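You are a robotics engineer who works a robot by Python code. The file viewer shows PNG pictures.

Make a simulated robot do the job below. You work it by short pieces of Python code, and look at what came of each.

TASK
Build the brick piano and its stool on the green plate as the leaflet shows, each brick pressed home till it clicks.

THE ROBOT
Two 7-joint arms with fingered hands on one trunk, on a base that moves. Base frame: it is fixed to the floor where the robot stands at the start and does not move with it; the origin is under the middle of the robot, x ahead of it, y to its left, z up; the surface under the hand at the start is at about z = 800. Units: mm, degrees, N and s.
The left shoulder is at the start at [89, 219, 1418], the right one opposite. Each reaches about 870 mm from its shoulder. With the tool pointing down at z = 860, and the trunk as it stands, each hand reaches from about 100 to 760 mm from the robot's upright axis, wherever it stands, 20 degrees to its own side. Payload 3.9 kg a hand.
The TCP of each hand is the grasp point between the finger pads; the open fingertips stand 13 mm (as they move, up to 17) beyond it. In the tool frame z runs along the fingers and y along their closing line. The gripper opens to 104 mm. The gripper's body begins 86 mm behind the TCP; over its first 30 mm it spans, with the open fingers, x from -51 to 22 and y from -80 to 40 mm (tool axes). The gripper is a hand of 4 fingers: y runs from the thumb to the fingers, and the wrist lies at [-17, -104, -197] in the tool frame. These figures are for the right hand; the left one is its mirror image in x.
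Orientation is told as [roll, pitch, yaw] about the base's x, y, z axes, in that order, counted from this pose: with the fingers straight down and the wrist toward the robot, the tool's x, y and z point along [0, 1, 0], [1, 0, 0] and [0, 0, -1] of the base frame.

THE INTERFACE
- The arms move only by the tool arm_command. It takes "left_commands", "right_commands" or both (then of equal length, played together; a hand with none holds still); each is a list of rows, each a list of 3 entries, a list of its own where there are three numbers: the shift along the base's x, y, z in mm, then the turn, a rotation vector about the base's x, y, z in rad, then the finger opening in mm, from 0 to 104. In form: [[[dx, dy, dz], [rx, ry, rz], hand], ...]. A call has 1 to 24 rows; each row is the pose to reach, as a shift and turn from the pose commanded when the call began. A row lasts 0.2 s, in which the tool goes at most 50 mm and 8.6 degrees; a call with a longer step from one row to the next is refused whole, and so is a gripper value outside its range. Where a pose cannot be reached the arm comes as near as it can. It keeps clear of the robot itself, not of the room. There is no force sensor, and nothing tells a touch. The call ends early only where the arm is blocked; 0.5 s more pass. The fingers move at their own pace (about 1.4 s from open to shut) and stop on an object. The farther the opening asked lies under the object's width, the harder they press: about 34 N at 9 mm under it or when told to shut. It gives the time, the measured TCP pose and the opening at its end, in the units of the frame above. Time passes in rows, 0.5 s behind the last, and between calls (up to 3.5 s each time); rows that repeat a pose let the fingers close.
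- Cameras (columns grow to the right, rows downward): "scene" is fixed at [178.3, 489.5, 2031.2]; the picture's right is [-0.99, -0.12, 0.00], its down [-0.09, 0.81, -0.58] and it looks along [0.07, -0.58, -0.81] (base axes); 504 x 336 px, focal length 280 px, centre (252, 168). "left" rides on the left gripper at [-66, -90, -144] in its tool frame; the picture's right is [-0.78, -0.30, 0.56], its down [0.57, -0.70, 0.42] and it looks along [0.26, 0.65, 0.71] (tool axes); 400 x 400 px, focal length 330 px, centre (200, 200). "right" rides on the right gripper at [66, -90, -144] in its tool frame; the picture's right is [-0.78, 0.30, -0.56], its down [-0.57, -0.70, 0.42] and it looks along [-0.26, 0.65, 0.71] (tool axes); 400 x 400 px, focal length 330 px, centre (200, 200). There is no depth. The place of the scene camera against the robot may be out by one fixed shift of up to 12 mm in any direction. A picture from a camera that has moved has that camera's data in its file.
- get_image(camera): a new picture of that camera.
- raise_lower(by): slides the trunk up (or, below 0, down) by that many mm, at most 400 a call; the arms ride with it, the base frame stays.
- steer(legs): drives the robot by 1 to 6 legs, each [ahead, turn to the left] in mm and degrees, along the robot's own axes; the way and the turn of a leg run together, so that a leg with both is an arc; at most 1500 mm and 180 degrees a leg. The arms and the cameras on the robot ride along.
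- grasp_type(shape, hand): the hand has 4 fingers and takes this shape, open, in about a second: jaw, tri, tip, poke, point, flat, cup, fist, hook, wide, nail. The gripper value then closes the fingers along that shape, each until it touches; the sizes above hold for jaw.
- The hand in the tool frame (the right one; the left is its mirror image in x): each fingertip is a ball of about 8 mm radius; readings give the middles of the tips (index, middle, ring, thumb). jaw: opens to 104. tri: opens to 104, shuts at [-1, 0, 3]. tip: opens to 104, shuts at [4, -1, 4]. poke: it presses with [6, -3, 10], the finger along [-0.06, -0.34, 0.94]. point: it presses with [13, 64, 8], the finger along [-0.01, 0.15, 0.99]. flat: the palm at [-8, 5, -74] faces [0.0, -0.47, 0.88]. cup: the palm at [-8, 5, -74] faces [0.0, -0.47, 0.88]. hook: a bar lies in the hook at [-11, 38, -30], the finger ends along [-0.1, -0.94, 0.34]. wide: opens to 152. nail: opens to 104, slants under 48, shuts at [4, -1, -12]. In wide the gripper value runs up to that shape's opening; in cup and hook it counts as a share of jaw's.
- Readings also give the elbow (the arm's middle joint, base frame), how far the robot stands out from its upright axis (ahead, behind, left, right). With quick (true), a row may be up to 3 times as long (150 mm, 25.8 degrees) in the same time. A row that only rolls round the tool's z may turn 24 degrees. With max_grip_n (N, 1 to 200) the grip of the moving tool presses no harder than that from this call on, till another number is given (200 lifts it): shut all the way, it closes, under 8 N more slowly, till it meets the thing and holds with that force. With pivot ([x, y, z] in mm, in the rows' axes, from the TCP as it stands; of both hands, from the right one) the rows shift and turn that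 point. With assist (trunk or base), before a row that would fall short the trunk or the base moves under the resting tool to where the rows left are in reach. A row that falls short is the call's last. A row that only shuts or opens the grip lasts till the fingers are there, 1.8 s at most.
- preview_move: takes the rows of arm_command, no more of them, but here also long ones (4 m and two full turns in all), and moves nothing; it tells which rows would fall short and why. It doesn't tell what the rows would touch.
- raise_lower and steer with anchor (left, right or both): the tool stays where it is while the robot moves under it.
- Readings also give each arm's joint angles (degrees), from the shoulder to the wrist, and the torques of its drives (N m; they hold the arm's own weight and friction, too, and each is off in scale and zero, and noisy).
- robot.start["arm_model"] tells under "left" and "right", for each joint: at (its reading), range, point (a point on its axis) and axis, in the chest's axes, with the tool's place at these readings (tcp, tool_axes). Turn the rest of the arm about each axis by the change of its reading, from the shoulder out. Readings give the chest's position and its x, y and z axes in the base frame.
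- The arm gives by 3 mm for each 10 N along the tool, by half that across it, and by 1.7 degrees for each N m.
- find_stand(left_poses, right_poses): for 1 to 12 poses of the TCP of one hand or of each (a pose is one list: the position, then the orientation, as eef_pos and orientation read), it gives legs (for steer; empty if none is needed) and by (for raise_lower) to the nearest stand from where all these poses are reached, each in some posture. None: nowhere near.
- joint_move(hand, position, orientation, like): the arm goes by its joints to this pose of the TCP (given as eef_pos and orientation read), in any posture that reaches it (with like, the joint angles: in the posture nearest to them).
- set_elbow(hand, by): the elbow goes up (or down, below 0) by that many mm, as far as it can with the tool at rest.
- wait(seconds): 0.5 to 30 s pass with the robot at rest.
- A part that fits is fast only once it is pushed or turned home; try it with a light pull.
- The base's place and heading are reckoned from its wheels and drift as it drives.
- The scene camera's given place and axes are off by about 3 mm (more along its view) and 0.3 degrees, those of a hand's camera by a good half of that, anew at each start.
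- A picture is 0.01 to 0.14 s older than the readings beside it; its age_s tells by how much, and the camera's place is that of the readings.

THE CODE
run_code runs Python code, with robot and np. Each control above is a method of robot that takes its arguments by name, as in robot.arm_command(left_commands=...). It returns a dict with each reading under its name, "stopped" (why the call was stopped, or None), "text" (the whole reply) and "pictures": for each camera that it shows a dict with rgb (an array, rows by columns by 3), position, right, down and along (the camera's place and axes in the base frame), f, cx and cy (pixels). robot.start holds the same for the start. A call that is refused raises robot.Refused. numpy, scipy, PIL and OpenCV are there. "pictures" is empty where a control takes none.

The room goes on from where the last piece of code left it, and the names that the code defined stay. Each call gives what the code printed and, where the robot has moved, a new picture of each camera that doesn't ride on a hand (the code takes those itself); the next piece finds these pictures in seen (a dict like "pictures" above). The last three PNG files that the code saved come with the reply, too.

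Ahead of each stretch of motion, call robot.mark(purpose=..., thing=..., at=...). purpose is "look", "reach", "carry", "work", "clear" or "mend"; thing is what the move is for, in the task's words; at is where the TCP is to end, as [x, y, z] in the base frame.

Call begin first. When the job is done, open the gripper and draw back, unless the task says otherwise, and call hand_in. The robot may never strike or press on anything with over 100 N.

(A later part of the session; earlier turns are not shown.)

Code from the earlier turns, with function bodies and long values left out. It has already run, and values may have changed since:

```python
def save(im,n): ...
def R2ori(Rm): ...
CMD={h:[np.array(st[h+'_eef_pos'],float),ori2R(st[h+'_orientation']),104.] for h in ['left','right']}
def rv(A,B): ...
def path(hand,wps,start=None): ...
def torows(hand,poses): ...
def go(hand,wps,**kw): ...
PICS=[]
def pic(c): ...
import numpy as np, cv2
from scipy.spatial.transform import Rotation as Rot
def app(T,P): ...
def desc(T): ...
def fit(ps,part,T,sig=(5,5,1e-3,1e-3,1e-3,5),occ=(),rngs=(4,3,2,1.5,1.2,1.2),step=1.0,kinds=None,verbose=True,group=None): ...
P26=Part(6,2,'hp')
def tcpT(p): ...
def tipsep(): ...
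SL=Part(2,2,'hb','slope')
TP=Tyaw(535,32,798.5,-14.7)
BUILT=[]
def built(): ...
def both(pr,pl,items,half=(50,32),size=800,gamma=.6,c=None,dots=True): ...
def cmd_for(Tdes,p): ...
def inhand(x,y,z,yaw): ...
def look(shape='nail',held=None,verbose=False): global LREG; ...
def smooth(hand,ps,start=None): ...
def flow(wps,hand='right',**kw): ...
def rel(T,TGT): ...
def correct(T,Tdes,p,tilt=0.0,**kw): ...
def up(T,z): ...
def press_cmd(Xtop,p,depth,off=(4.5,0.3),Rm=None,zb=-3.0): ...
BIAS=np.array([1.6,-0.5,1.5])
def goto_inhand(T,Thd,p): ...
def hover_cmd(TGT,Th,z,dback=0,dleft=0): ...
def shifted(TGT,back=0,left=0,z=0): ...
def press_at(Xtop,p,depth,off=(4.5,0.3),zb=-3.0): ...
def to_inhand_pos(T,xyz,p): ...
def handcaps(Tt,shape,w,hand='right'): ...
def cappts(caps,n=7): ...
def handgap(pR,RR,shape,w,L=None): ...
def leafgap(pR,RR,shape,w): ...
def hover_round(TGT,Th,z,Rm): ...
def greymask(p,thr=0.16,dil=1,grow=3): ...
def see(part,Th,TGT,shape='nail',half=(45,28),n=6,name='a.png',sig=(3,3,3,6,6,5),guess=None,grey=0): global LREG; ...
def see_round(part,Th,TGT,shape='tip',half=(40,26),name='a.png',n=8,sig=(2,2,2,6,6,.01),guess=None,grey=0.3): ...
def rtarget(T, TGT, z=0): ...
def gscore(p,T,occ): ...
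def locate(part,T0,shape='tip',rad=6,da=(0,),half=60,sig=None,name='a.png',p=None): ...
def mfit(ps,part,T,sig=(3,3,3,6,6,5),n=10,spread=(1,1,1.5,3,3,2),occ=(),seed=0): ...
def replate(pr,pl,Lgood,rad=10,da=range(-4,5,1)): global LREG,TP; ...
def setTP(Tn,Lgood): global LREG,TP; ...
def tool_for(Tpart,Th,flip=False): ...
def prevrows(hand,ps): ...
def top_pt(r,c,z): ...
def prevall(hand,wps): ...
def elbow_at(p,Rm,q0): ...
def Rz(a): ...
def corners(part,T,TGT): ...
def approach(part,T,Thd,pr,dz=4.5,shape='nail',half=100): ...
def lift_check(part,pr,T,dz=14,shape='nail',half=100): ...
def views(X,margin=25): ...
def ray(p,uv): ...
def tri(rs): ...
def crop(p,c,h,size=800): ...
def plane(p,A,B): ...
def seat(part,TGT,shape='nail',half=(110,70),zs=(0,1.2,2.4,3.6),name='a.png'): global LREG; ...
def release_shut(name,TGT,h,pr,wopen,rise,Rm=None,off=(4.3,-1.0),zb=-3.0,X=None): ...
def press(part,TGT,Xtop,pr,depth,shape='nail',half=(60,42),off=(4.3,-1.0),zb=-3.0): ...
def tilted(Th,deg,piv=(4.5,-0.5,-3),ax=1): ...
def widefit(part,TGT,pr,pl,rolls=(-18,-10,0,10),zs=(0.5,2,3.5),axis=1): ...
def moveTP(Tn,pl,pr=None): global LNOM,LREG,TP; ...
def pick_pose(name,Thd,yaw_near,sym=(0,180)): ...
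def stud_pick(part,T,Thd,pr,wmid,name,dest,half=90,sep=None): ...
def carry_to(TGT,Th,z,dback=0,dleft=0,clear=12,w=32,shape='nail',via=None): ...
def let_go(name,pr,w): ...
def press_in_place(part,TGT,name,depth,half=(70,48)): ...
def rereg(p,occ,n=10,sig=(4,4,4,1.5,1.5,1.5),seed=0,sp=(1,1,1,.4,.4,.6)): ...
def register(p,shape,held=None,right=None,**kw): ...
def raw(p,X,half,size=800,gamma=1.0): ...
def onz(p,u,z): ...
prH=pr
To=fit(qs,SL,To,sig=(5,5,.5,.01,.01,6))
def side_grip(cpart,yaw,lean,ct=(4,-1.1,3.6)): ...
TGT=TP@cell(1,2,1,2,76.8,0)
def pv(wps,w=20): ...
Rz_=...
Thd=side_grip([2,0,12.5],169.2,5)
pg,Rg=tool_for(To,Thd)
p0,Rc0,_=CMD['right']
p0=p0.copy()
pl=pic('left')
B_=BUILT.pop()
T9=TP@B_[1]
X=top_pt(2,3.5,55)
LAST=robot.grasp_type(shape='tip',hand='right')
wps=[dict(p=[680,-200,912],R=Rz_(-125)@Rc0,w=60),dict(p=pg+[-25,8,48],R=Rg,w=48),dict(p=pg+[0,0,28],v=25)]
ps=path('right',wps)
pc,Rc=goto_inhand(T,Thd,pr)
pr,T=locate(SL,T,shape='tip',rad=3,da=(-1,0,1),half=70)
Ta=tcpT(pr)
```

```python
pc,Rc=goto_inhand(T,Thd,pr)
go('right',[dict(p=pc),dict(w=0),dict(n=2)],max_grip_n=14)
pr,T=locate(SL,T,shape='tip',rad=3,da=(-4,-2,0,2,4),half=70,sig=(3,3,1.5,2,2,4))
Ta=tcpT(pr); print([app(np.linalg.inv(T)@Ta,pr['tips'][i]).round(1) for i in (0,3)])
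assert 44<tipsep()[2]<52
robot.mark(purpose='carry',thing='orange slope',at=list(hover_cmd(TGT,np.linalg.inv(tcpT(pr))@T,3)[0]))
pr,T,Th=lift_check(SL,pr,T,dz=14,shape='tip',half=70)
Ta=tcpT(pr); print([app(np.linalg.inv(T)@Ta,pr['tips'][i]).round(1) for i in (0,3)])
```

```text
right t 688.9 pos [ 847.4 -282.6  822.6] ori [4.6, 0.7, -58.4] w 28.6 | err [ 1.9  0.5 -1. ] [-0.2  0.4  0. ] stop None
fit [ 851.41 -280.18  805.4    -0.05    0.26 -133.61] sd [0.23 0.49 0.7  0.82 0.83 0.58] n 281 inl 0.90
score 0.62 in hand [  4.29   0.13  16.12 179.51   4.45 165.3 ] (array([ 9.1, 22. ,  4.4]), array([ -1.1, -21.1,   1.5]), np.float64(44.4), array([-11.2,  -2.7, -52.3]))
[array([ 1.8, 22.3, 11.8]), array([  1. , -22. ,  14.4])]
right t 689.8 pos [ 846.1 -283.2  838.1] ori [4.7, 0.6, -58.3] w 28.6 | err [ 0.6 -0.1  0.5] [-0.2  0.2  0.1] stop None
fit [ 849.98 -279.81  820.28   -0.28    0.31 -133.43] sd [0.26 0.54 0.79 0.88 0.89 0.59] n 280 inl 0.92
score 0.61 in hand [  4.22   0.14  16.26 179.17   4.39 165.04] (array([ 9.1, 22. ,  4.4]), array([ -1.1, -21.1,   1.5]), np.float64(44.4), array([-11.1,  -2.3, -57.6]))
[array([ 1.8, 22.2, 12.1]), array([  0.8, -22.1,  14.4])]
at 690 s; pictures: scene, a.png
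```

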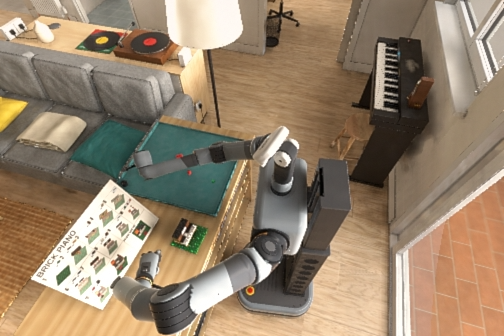

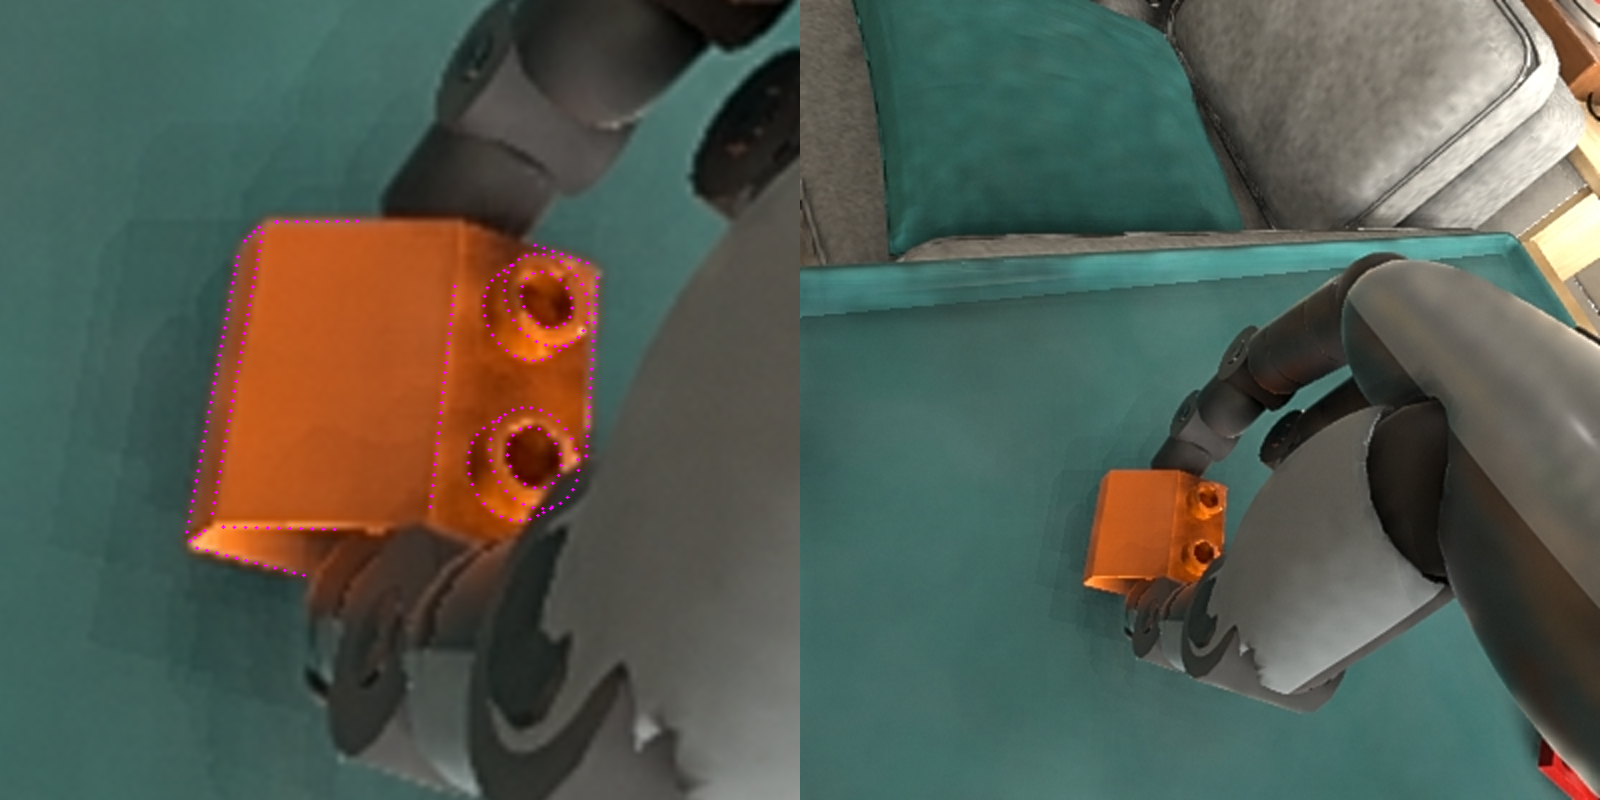

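```python
B2=np.array([-4.5,-1.0,0.8])
ph,Rh=hover_cmd(TGT,Th,12,0,0); ph=ph-BIAS+B2; p0,Rc0,_=CMD['right']; p0=p0.copy()
a=rv(Rc0,Rh); print(np.degrees(a))
Rf=lambda t: Rot.from_rotvec(a*t).as_matrix()@Rc0
wps=[dict(p=p0+[-16,4,22],v=22),dict(p=[660,-195,915],R=Rf(.6)),dict(p=[590,-40,ph[2]+16],R=Rh,v=38),dict(p=ph+[0,-8,9],v=30),dict(p=ph)]
ps=path('right',wps)
g=min(handgap(p,R_,'tip',30)[0] for p,R_,_ in ps); lg=min(leafgap(p,R_,'tip',30) for p,R_,_ in ps)
print(g,lg,len(ps),ph,R2ori(Rh))
assert g>14 and lg>40
flow(wps); print(tipsep(),LAST['right_joint angles'])
pr,pl,T,Th=see(SL,Th,TGT,shape='tip',half=(80,60),grey=0.25)
```

```text
[ -0.63132971  -0.39740223 119.69602051]
37.5 87.9 22 [575.28163936  56.57752621 903.98589768] [ 4.45353874  0.32596718 61.28133663]
right t 697.0 pos [575.2  55.9 903.9] ori [4.3, 0.6, 61.2] w 27.7 | err [-0.1 -0.7 -0.1] [-0.3 -0.  -0.1] stop None
(array([ 9.1, 22. ,  4.4]), array([  0.3, -20.3,   2.4]), np.float64(43.3), array([-11.1,  -2.3, -57.6])) [41.1, 34.3, -49.3, 118.9, 52.9, -72.4, 14.4]
score 1.14 fit [575.88  57.94 887.62  -0.48   0.13 -16.74] sd [0.17 0.17 0.12 0.5  0.6  0.42] n 556 inl 0.88
in hand [  5.02   0.37  16.77 179.16   3.72 167.25] cmd-act [-5.8  1.9 -0. ]
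off target: back 1.40 left -2.03 up 12.32 | rot about back -0.5 left 0.1 up -2.9
at 699 s; pictures: scene, a.png
```

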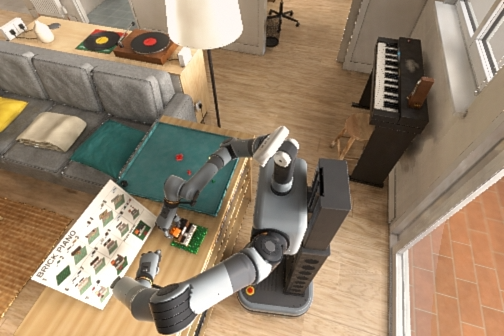

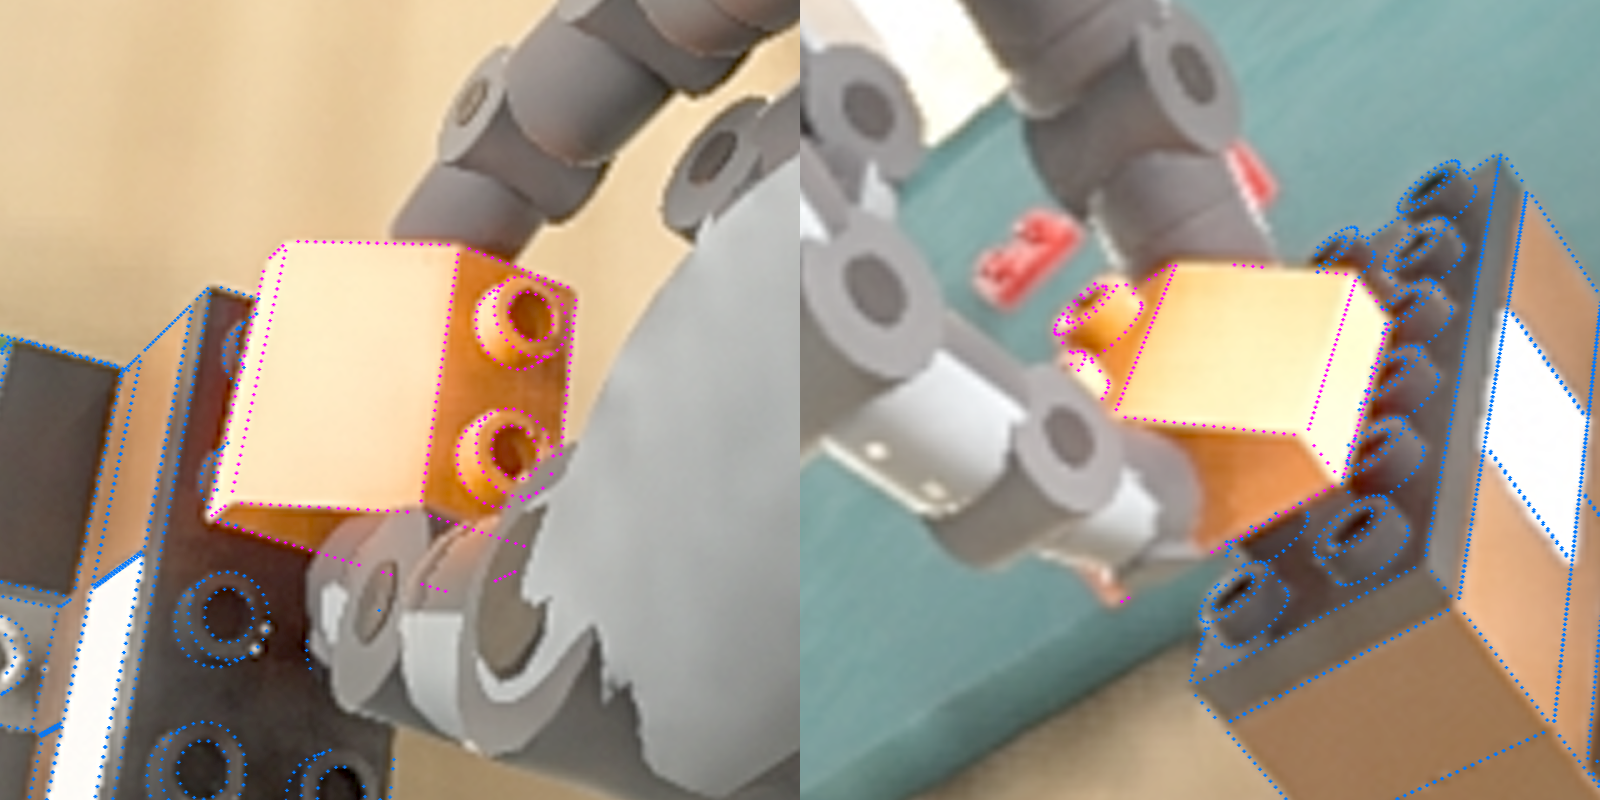

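```python
import glob,os
print(sorted(glob.glob('*.png'),key=os.path.getmtime)[:60])
ims=[cv2.resize(q['rgb'],(400,400)) for q in PICS[:8]]
print([(q['id'],q['cam']) for q in PICS[:8]])
save(np.vstack([np.hstack(ims[:4]),np.hstack(ims[4:8])]),'a.png')
save(cv2.resize(pl['rgb'][300:400,0:130],(1300,1000),interpolation=cv2.INTER_CUBIC),'b.png')
```

```text
['scene0.png', 'left0.png', 'right0.png', 'c.png', 's.png', 'b.png', 'a.png']
[(0, 'left'), (1, 'scene'), (2, 'left'), (3, 'left'), (4, 'right'), (5, 'left'), (6, 'right'), (7, 'right')]
at 699 s; pictures: a.png, b.png
```

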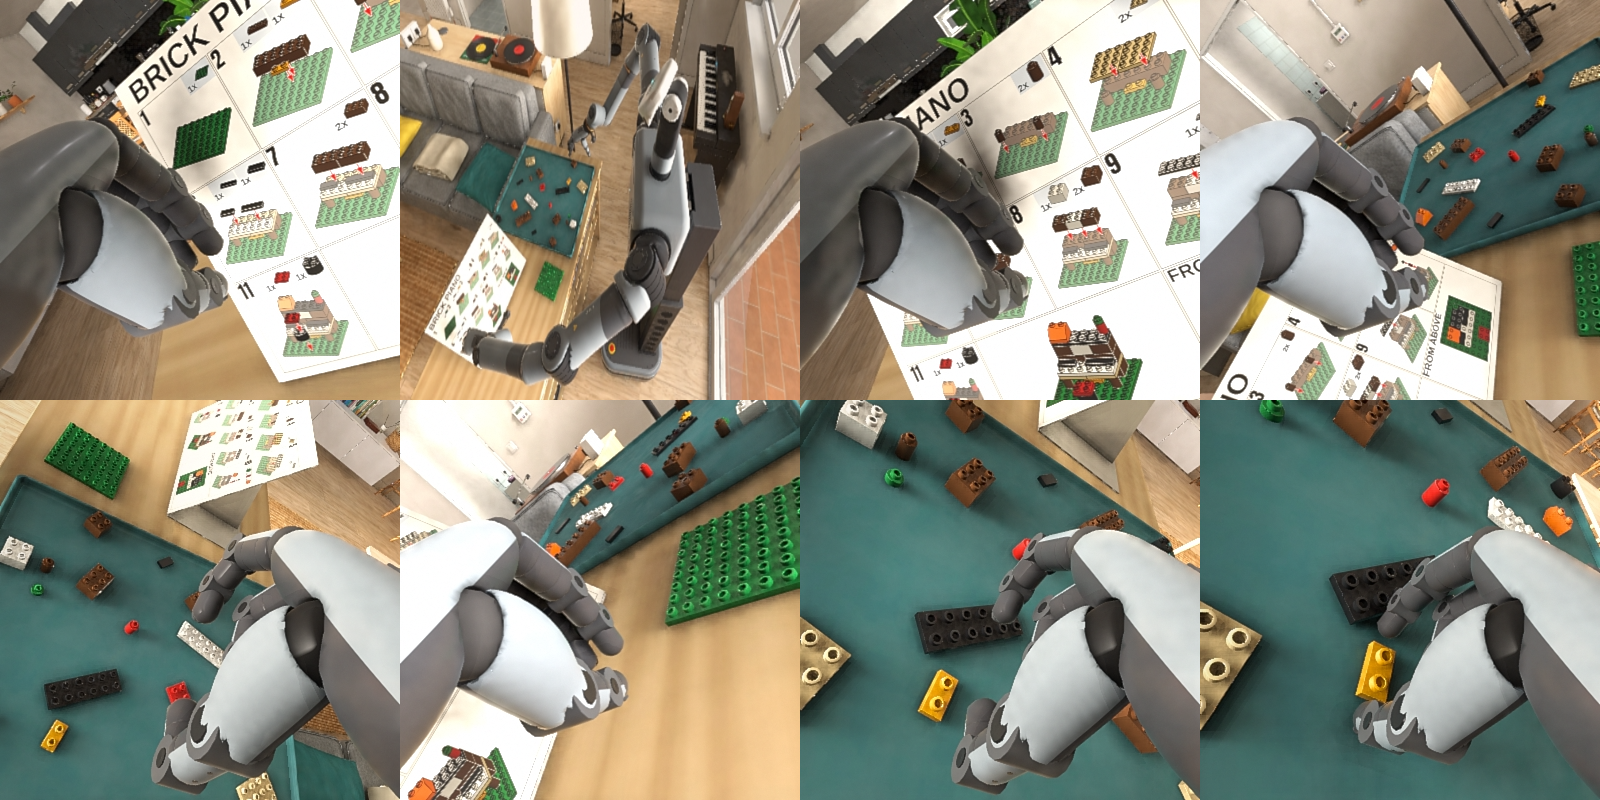

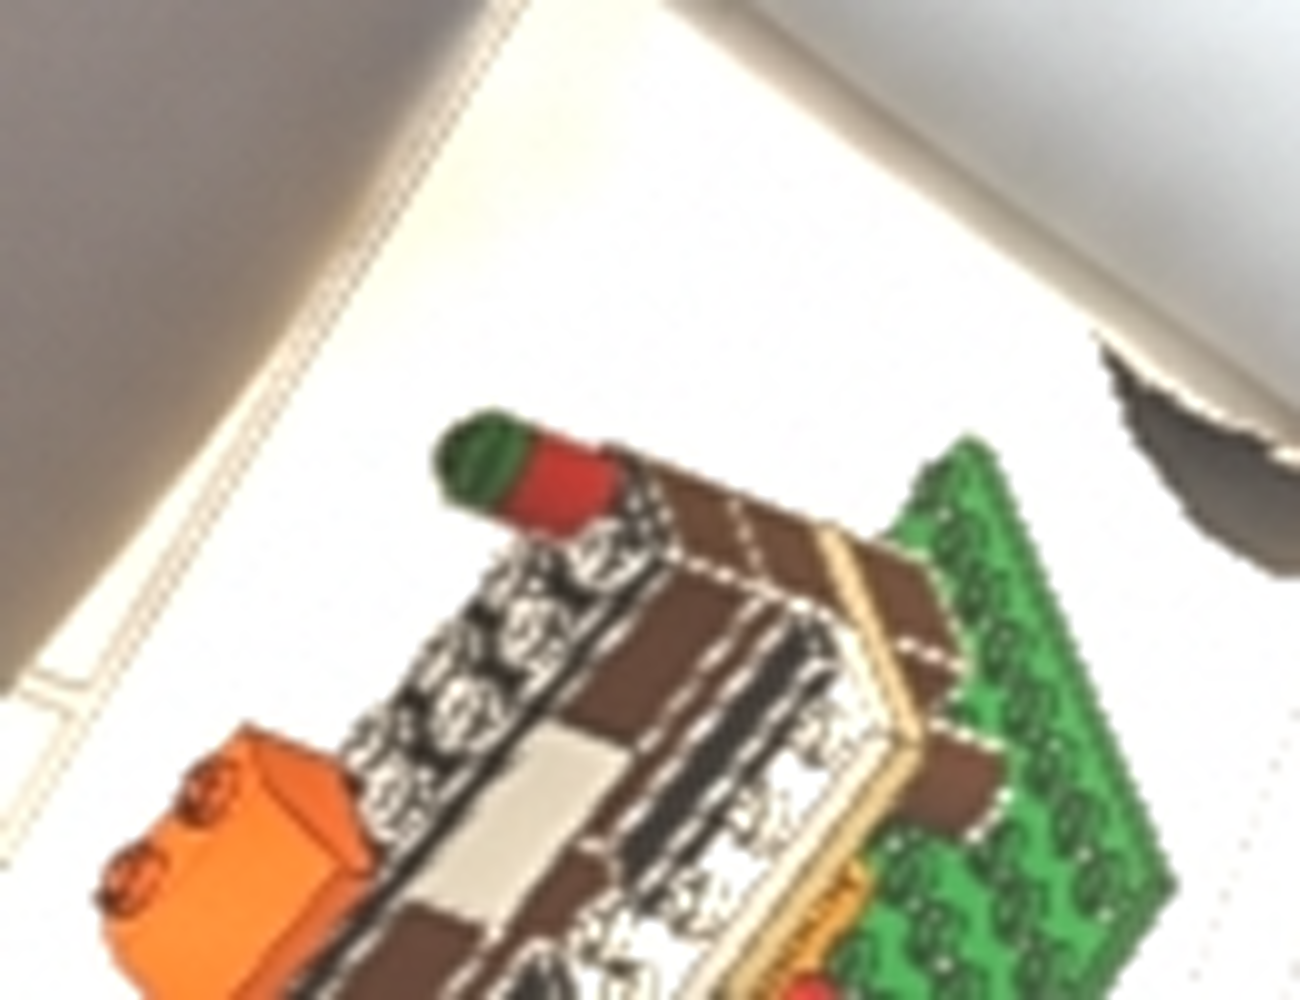

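```python
go('right',[correct(T,shifted(TGT,0,0,5.5),pr,tilt=0.5,n=2)])
pr,pl,T,Th=see(SL,Th,TGT,shape='tip',half=(80,60),grey=0.25)
```

```text
right t 701.8 pos [575.   58.3 897.5] ori [4.5, 0.2, 64.1] w 27.6 | err [ 0.5 -0.8  0.3] [-0.1  0.1 -0.1] stop None
score 1.16 fit [575.55  61.54 880.93  -0.39   0.41 -13.8 ] sd [0.16 0.17 0.12 0.51 0.6  0.41] n 550 inl 0.84
in hand [  4.93   0.22  16.82 178.8    3.6  167.03] cmd-act [-6.4  0.5 -0.2]
off target: back 0.21 left 1.39 up 5.63 | rot about back -0.4 left 0.4 up 0.0
at 704 s; pictures: scene, a.png
```

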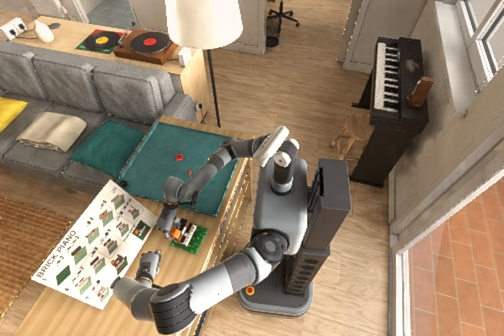

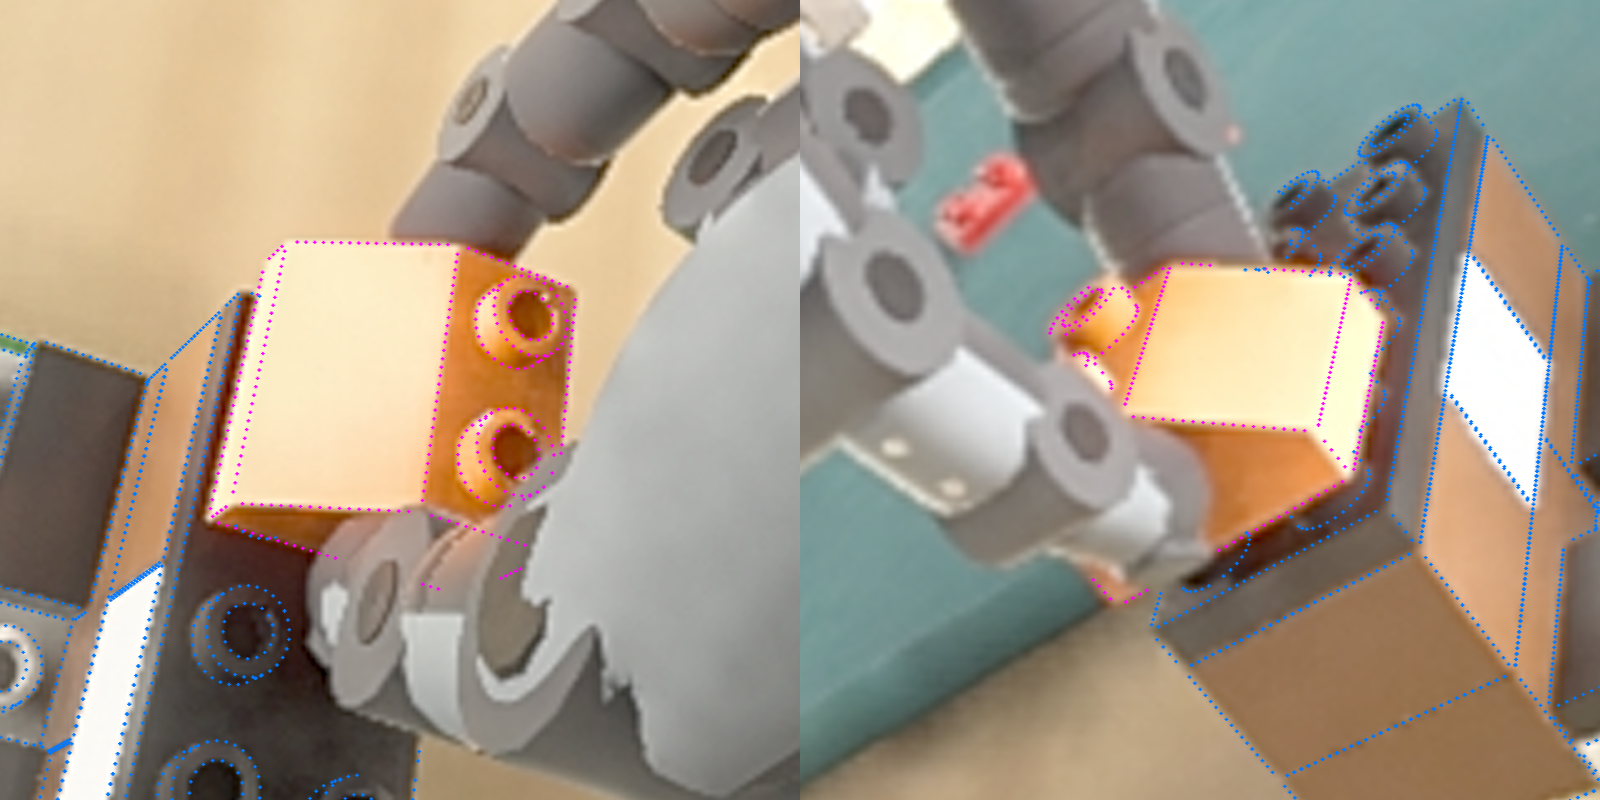

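```python
go('right',[correct(T,shifted(TGT,0,-0.1,5.0),pr),correct(T,shifted(TGT,0,-0.1,2.6),pr)])
pr,pl,T,Th=see(SL,Th,TGT,shape='tip',half=(80,60),grey=0.25)
```

```text
right t 706.7 pos [573.1  57.  896.3] ori [4.4, 0.1, 64.0] w 27.6 | err [-0.9 -0.7  2.2] [-0.  -0.  -0.2] stop None
score 1.19 fit [574.41  59.74 879.29   0.35   0.39 -13.88] sd [0.16 0.17 0.12 0.5  0.61 0.41] n 541 inl 0.81
in hand [  4.78   0.58  16.97 179.51   3.39 166.96] cmd-act [-5.5  1.1 -1.8]
off target: back -0.46 left -0.63 up 3.99 | rot about back 0.4 left 0.4 up -0.1
at 709 s; pictures: scene, a.png
```

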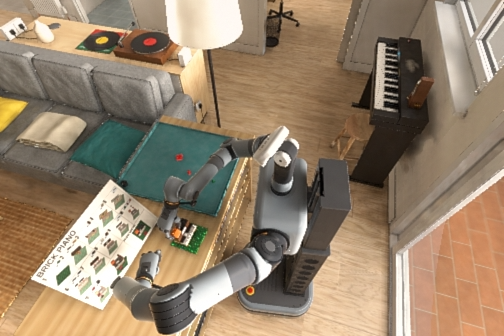

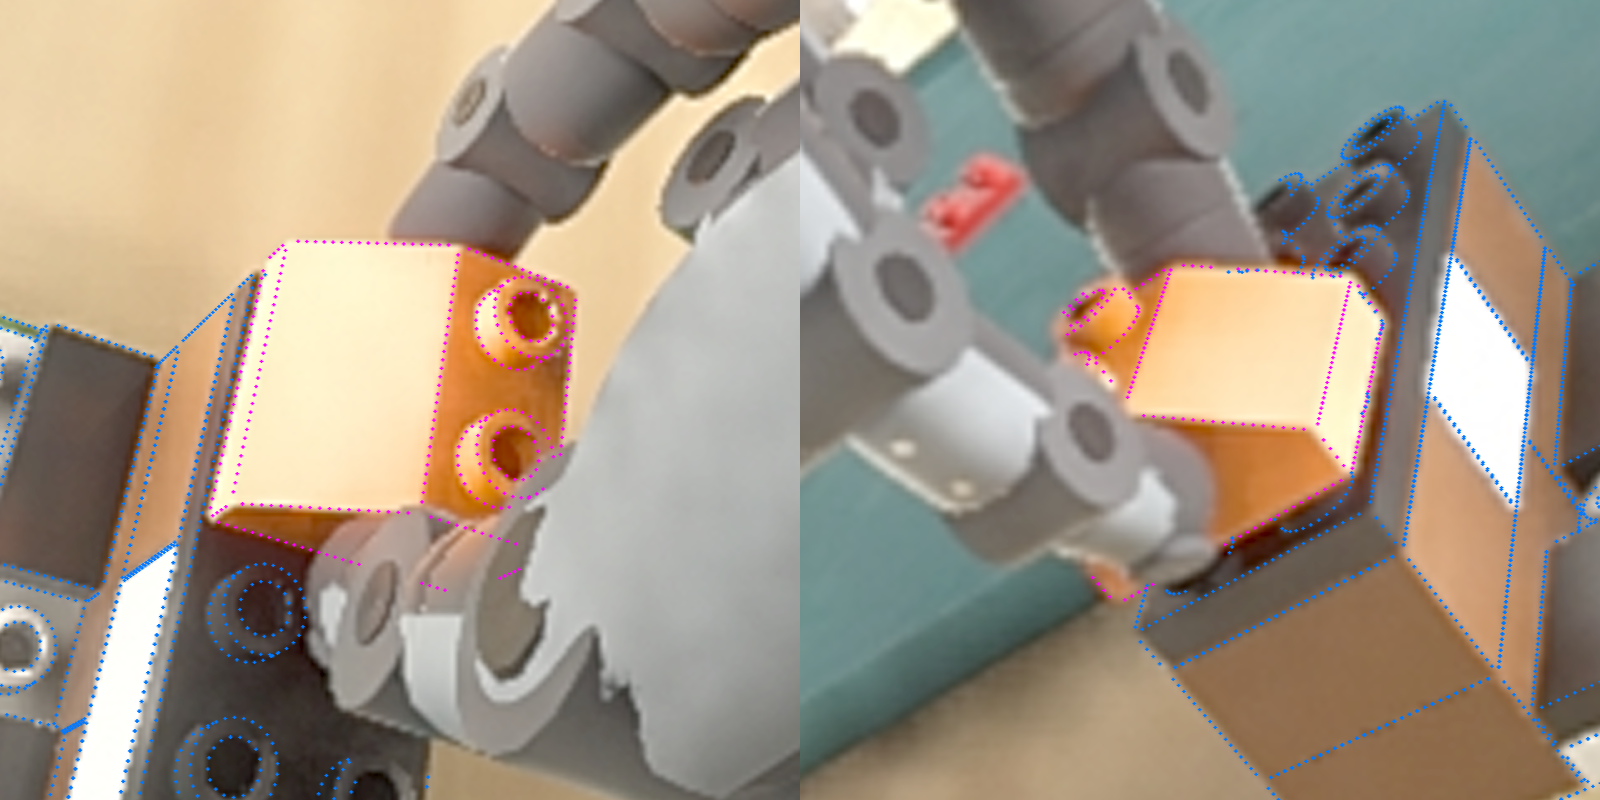

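```python
go('right',[dict(p=CMD['right'][0]+TP[:3,:3]@[0.65,0.85,0.8])])
pr,pl,T,Th=see(SL,Th,TGT,shape='tip',half=(80,60),grey=0.25)
```

```text
right t 711.4 pos [573.7  58.  895.2] ori [4.5, 0.2, 64.1] w 27.3 | err [-1.1 -0.4  0.3] [-0.1  0.1 -0.1] stop None
score 1.19 fit [574.76  60.53 878.58  -0.32   0.33 -13.55] sd [0.16 0.16 0.12 0.49 0.61 0.41] n 537 inl 0.81
in hand [  4.68   0.36  17.14 178.91   3.51 166.74] cmd-act [-5.   0.8 -0.4]
off target: back -0.32 left 0.22 up 3.28 | rot about back -0.3 left 0.3 up 0.3
at 714 s; pictures: scene, a.png
```

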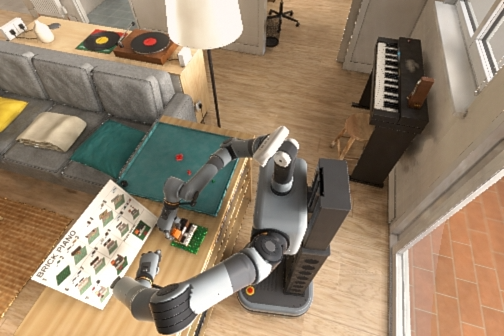

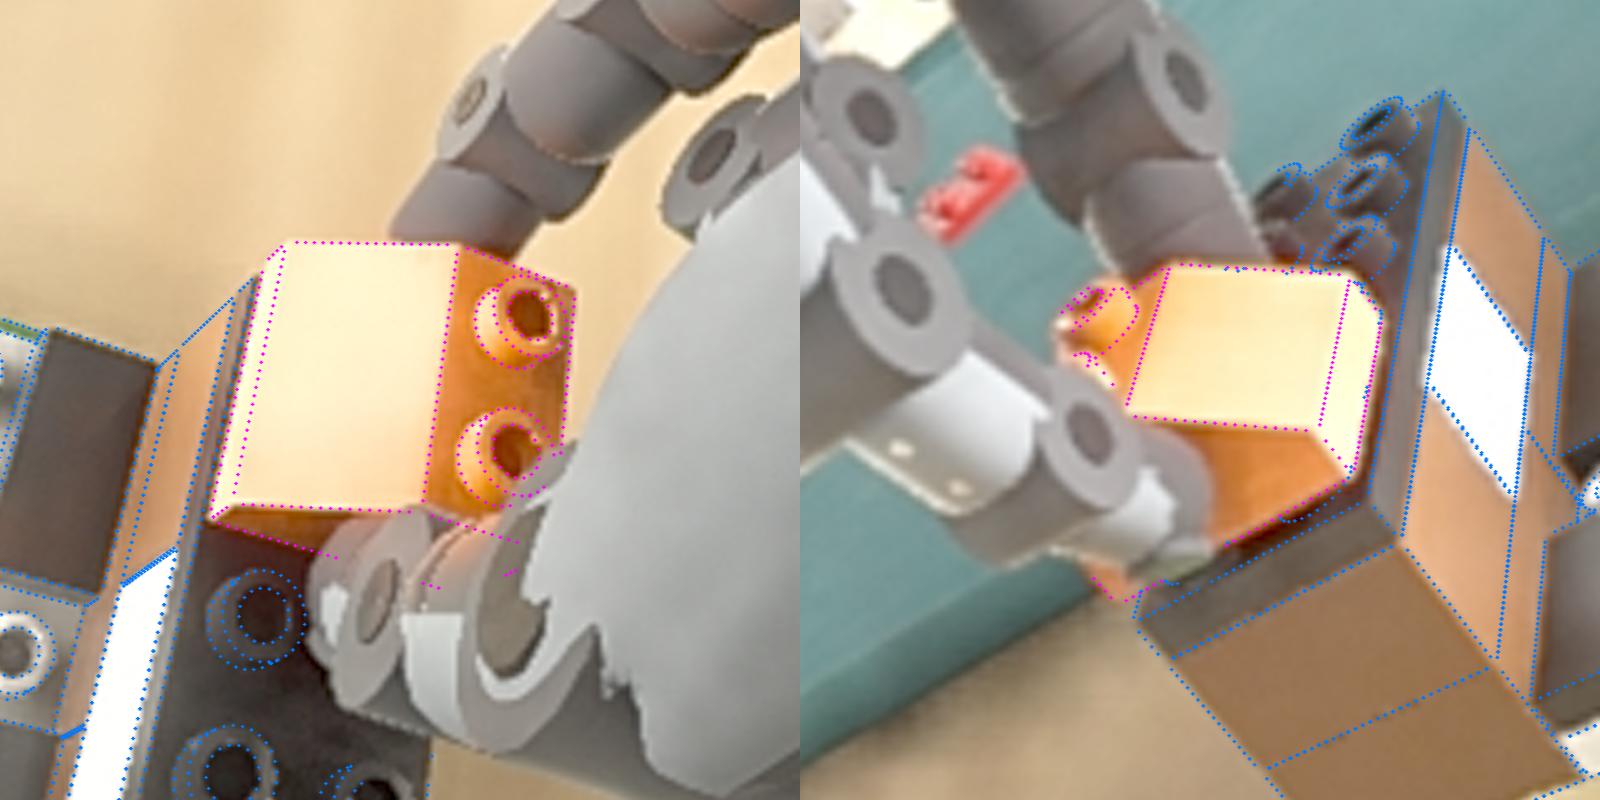

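```python
pc=CMD['right'][0]+[0,0,-14]
robot.mark(purpose='work',thing='orange slope',at=list(pc))
go('right',[dict(p=CMD['right'][0]+[0,0,-2],n=2),dict(p=pc,v=4)],max_grip_n=30)
pr,pl,T=seat(SL,TGT,shape='tip',half=(80,60)); print(tipsep(),corners(SL,T,TGT))
Ta=tcpT(pr); print([app(np.linalg.inv(T)@Ta,pr['tips'][i]).round(1) for i in (0,3)])
```

```text
right t 714.8 pos [574.1  56.7 893.1] ori [4.2, -0.3, 63.8] w 25.5 | err [-0.7 -1.7 12.2] [ 0.2 -0.4 -0.4] stop None
score 1.19 reg 2.11 1.98 tool [579.61  57.43 893.07 179.74  -3.67 152.74] cmd-act [ -4.8   0.9 -12.1]
off target: back -0.17 left 0.13 up 2.09 | rot about back -1.0 left 3.0 up 0.4
(array([ 9.5, 20.1,  3.8]), array([ -1.4, -18.8,   2.2]), np.float64(40.4), array([-11.1,  -2.3, -57.6])) [([48.0, 48.0], 0.97), ([48.0, 16.0], 1.53), ([16.0, 48.0], 2.65), ([16.0, 16.0], 3.21)]
[array([-0. , 19.8, 13. ]), array([  1.3, -20.6,  13. ])]
at 715 s; pictures: scene, a.png
```

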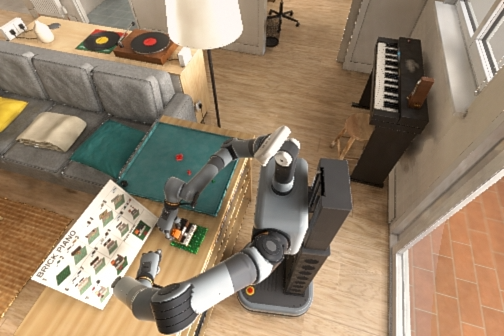

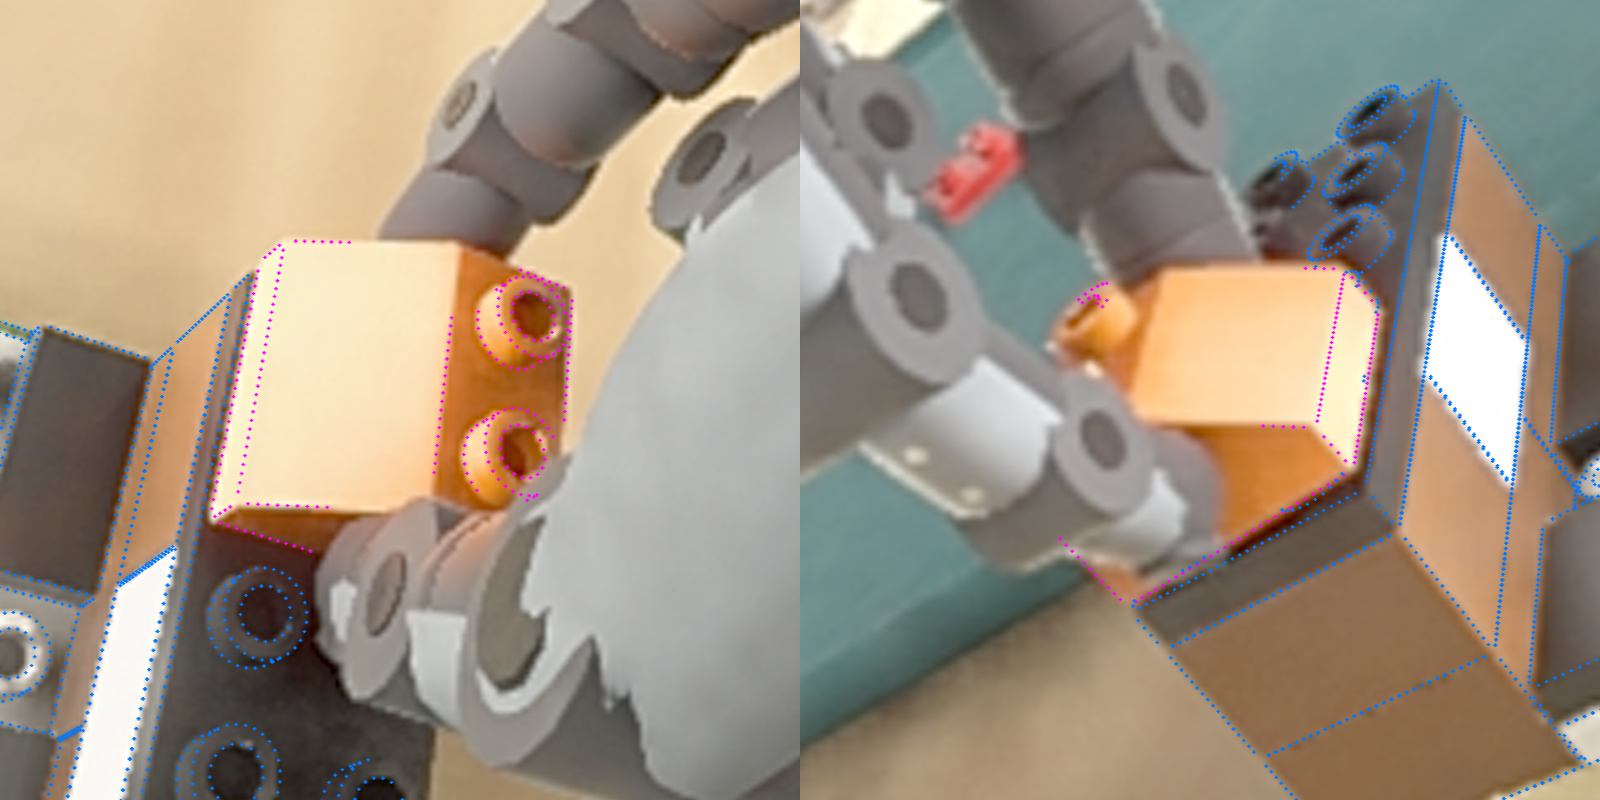

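```python
let_go('orange slope',pr,37)
p0=CMD['right'][0].copy()
go('right',[dict(p=p0+[0,0,25],v=13)])
robot.mark(purpose='work',thing='orange slope',at=list(p0+[0,0,6]))
go('right',[dict(w=0,R=Rz_(-6)@CMD['right'][1],p=p0+[0,0,25.5]),dict(w=0)],max_grip_n=10)
pr,pl,T=seat(SL,TGT,shape='tip',half=(80,60)); print(tipsep(),corners(SL,T,TGT))
Ta=tcpT(pr); print([app(np.linalg.inv(TGT)@Ta,pr['tips'][i]).round(1) for i in (0,3)])
```

```text
right t 716.8 pos [573.   57.5 893.1] ori [4.3, 0.2, 64.2] w 38.4 | err [-1.8 -0.9 -1.2] [-0.2 -0.1 -0. ] stop None
right t 717.7 pos [573.1  56.5 919.1] ori [4.3, 0.2, 64.2] w 38.8 | err [-1.7 -1.9 -0.2] [-0.2 -0.1 -0. ] stop None
right t 718.7 pos [573.6  56.7 920. ] ori [4.3, 0.2, 58.2] w 25.2 | err [-1.2 -1.7  0.2] [-0.2 -0.1 -0. ] stop None
score 1.08 reg 2.08 1.58 tool [ 579.51   57.41  919.84 -179.91   -3.83  144.87] cmd-act [-4.7  1.  -0.1]
off target: back -0.34 left 0.00 up 2.03 | rot about back -1.2 left 2.7 up 0.4
(array([ 8. , 16.4,  3.2]), array([  0.1, -20.5,   3.1]), np.float64(37.7), array([-11. ,  -3. , -46.1])) [([48.0, 48.0], 0.95), ([48.0, 16.0], 1.6), ([16.0, 48.0], 2.47), ([16.0, 16.0], 3.11)]
[array([ 3.4, 16.6, 41.9]), array([ -2.7, -20.7,  41.5])]
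at 719 s; pictures: scene, a.png
```

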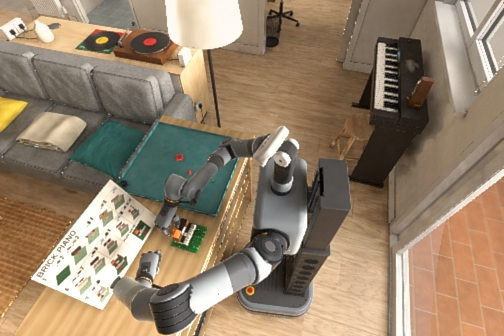

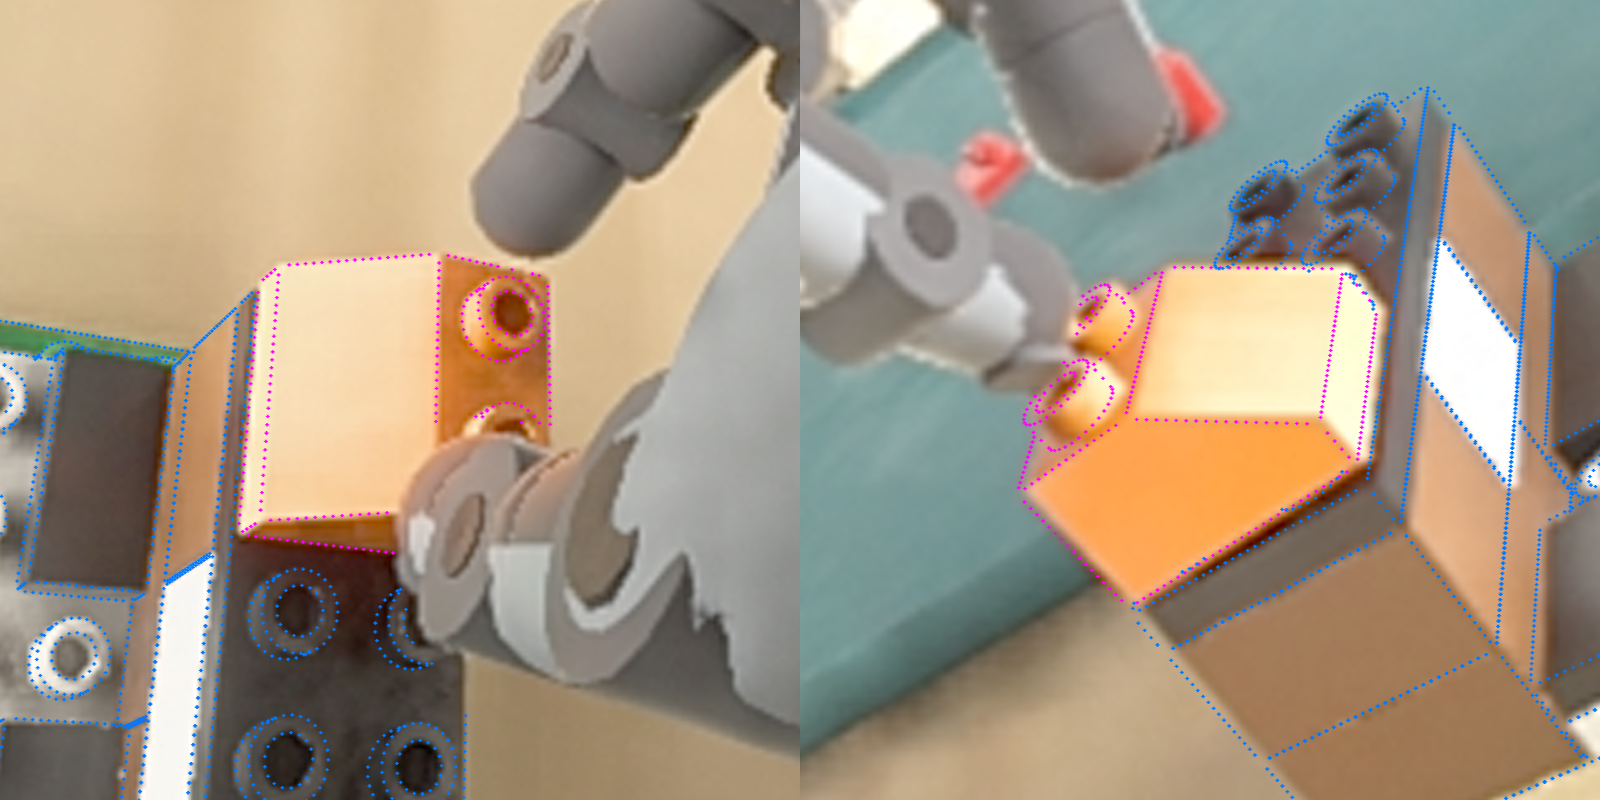

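```python
go('right',[dict(w=0),dict(p=CMD['right'][0]+TP[:3,:3]@[0.8,1.5,-5.5])])
pr,pl,T=seat(SL,TGT,shape='tip',half=(80,60)); print(tipsep(),corners(SL,T,TGT))
Ta=tcpT(pr); print([app(np.linalg.inv(TGT)@Ta,pr['tips'][i]).round(1) for i in (0,3)])
```

```text
right t 721.7 pos [574.9  58.3 913.8] ori [4.3, 0.2, 58.2] w 0.0 | err [-1.  -1.3 -0.5] [-0.2 -0.1 -0. ] stop None
score 1.33 reg 2.07 1.92 tool [ 580.81   58.81  914.53 -179.87   -3.81  144.85] cmd-act [-4.9  0.8 -0.3]
off target: back -0.34 left 0.06 up 2.25 | rot about back -0.7 left 2.6 up 0.4
(array([6.1, 1.1, 4.7]), array([-1.6, -5.4,  2.3]), np.float64(10.4), array([-11.1,  -1.2, -56.2])) [([48.0, 48.0], 1.31), ([48.0, 16.0], 1.71), ([16.0, 48.0], 2.79), ([16.0, 16.0], 3.18)]
[array([ 0.4,  3.3, 34.9]), array([ 5.4, -5.6, 36.8])]
at 722 s; pictures: scene, a.png
```

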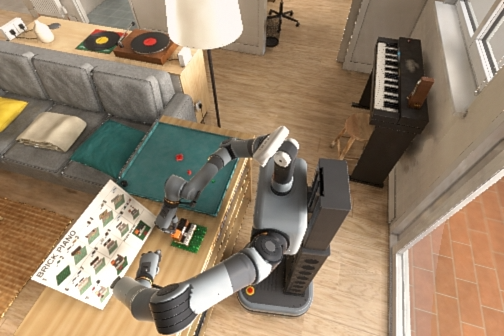

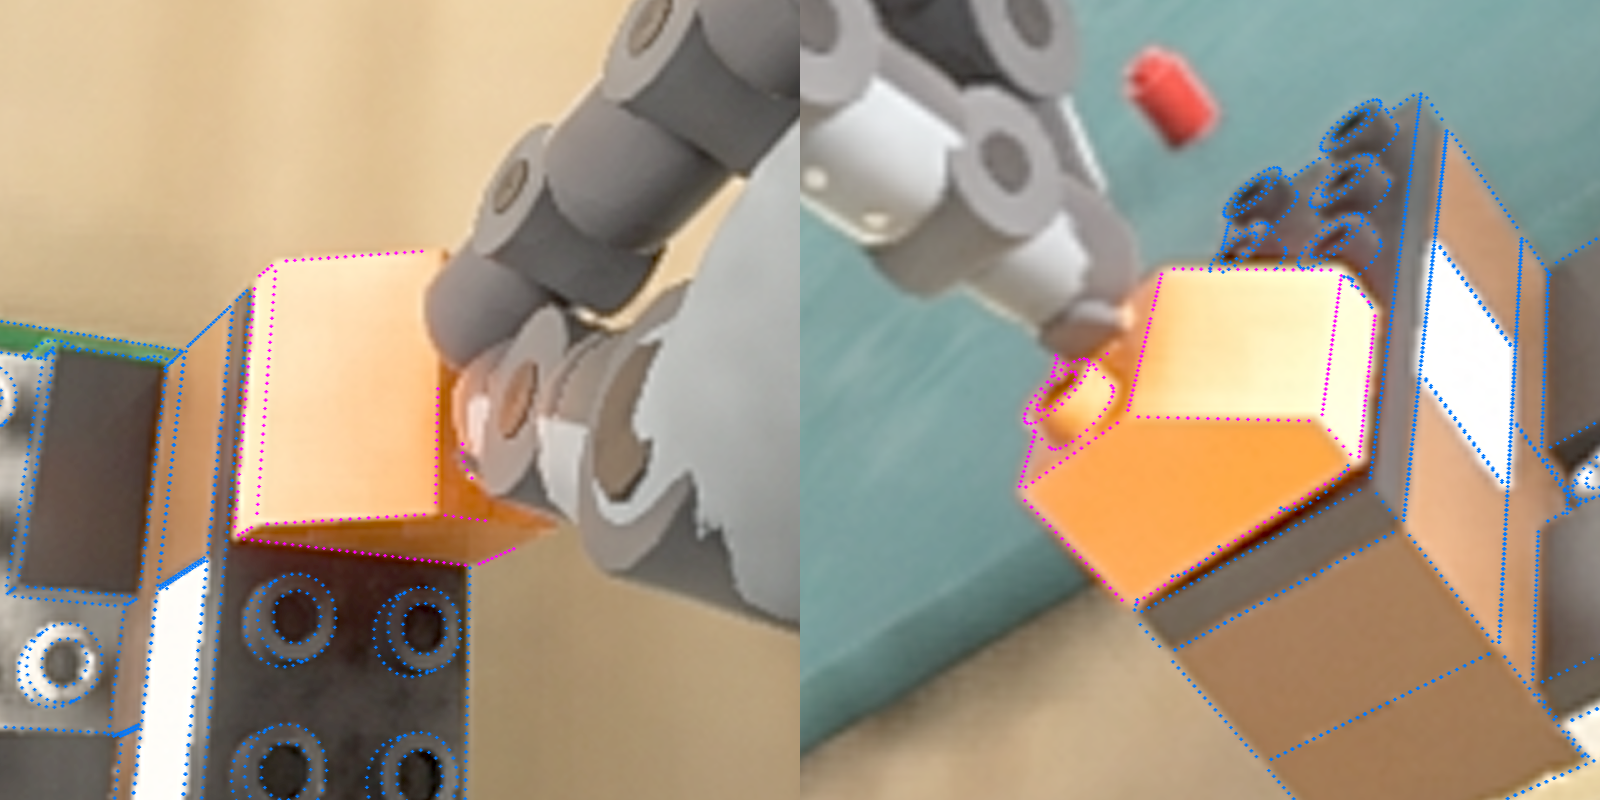

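```python
pc=CMD['right'][0]+TP[:3,:3]@[-0.7,0.5,-19]
go('right',[dict(p=CMD['right'][0]+TP[:3,:3]@[-0.7,0.5,-3]),dict(p=pc,v=4)])
pr,pl,T=seat(SL,TGT,shape='tip',half=(80,60)); print(tipsep(),corners(SL,T,TGT))
Ta=tcpT(pr); print([app(np.linalg.inv(TGT)@Ta,pr['tips'][i]).round(1) for i in (0,3)])
```

```text
right t 725.2 pos [573.7  59.4 911.8] ori [3.8, -0.2, 58.2] w 0.0 | err [-1.7 -0.9 16.5] [-0.1 -0.7 -0. ] stop None
score 1.32 reg 2.04 1.96 tool [579.13  59.29 911.87 179.61  -3.36 144.78] cmd-act [ -3.8   1.  -16.6]
off target: back -0.07 left 0.19 up -0.12 | rot about back -0.4 left 0.3 up 0.1
(array([6.1, 1.1, 4.7]), array([-1.6, -5.4,  2.3]), np.float64(10.4), array([-11.1,  -1.2, -56.2])) [([48.0, 48.0], -0.32), ([48.0, 16.0], -0.11), ([16.0, 48.0], -0.14), ([16.0, 16.0], 0.07)]
[array([-1.3,  3.4, 32.2]), array([ 3.6, -5.5, 34.1])]
at 725 s; pictures: scene, a.png
```

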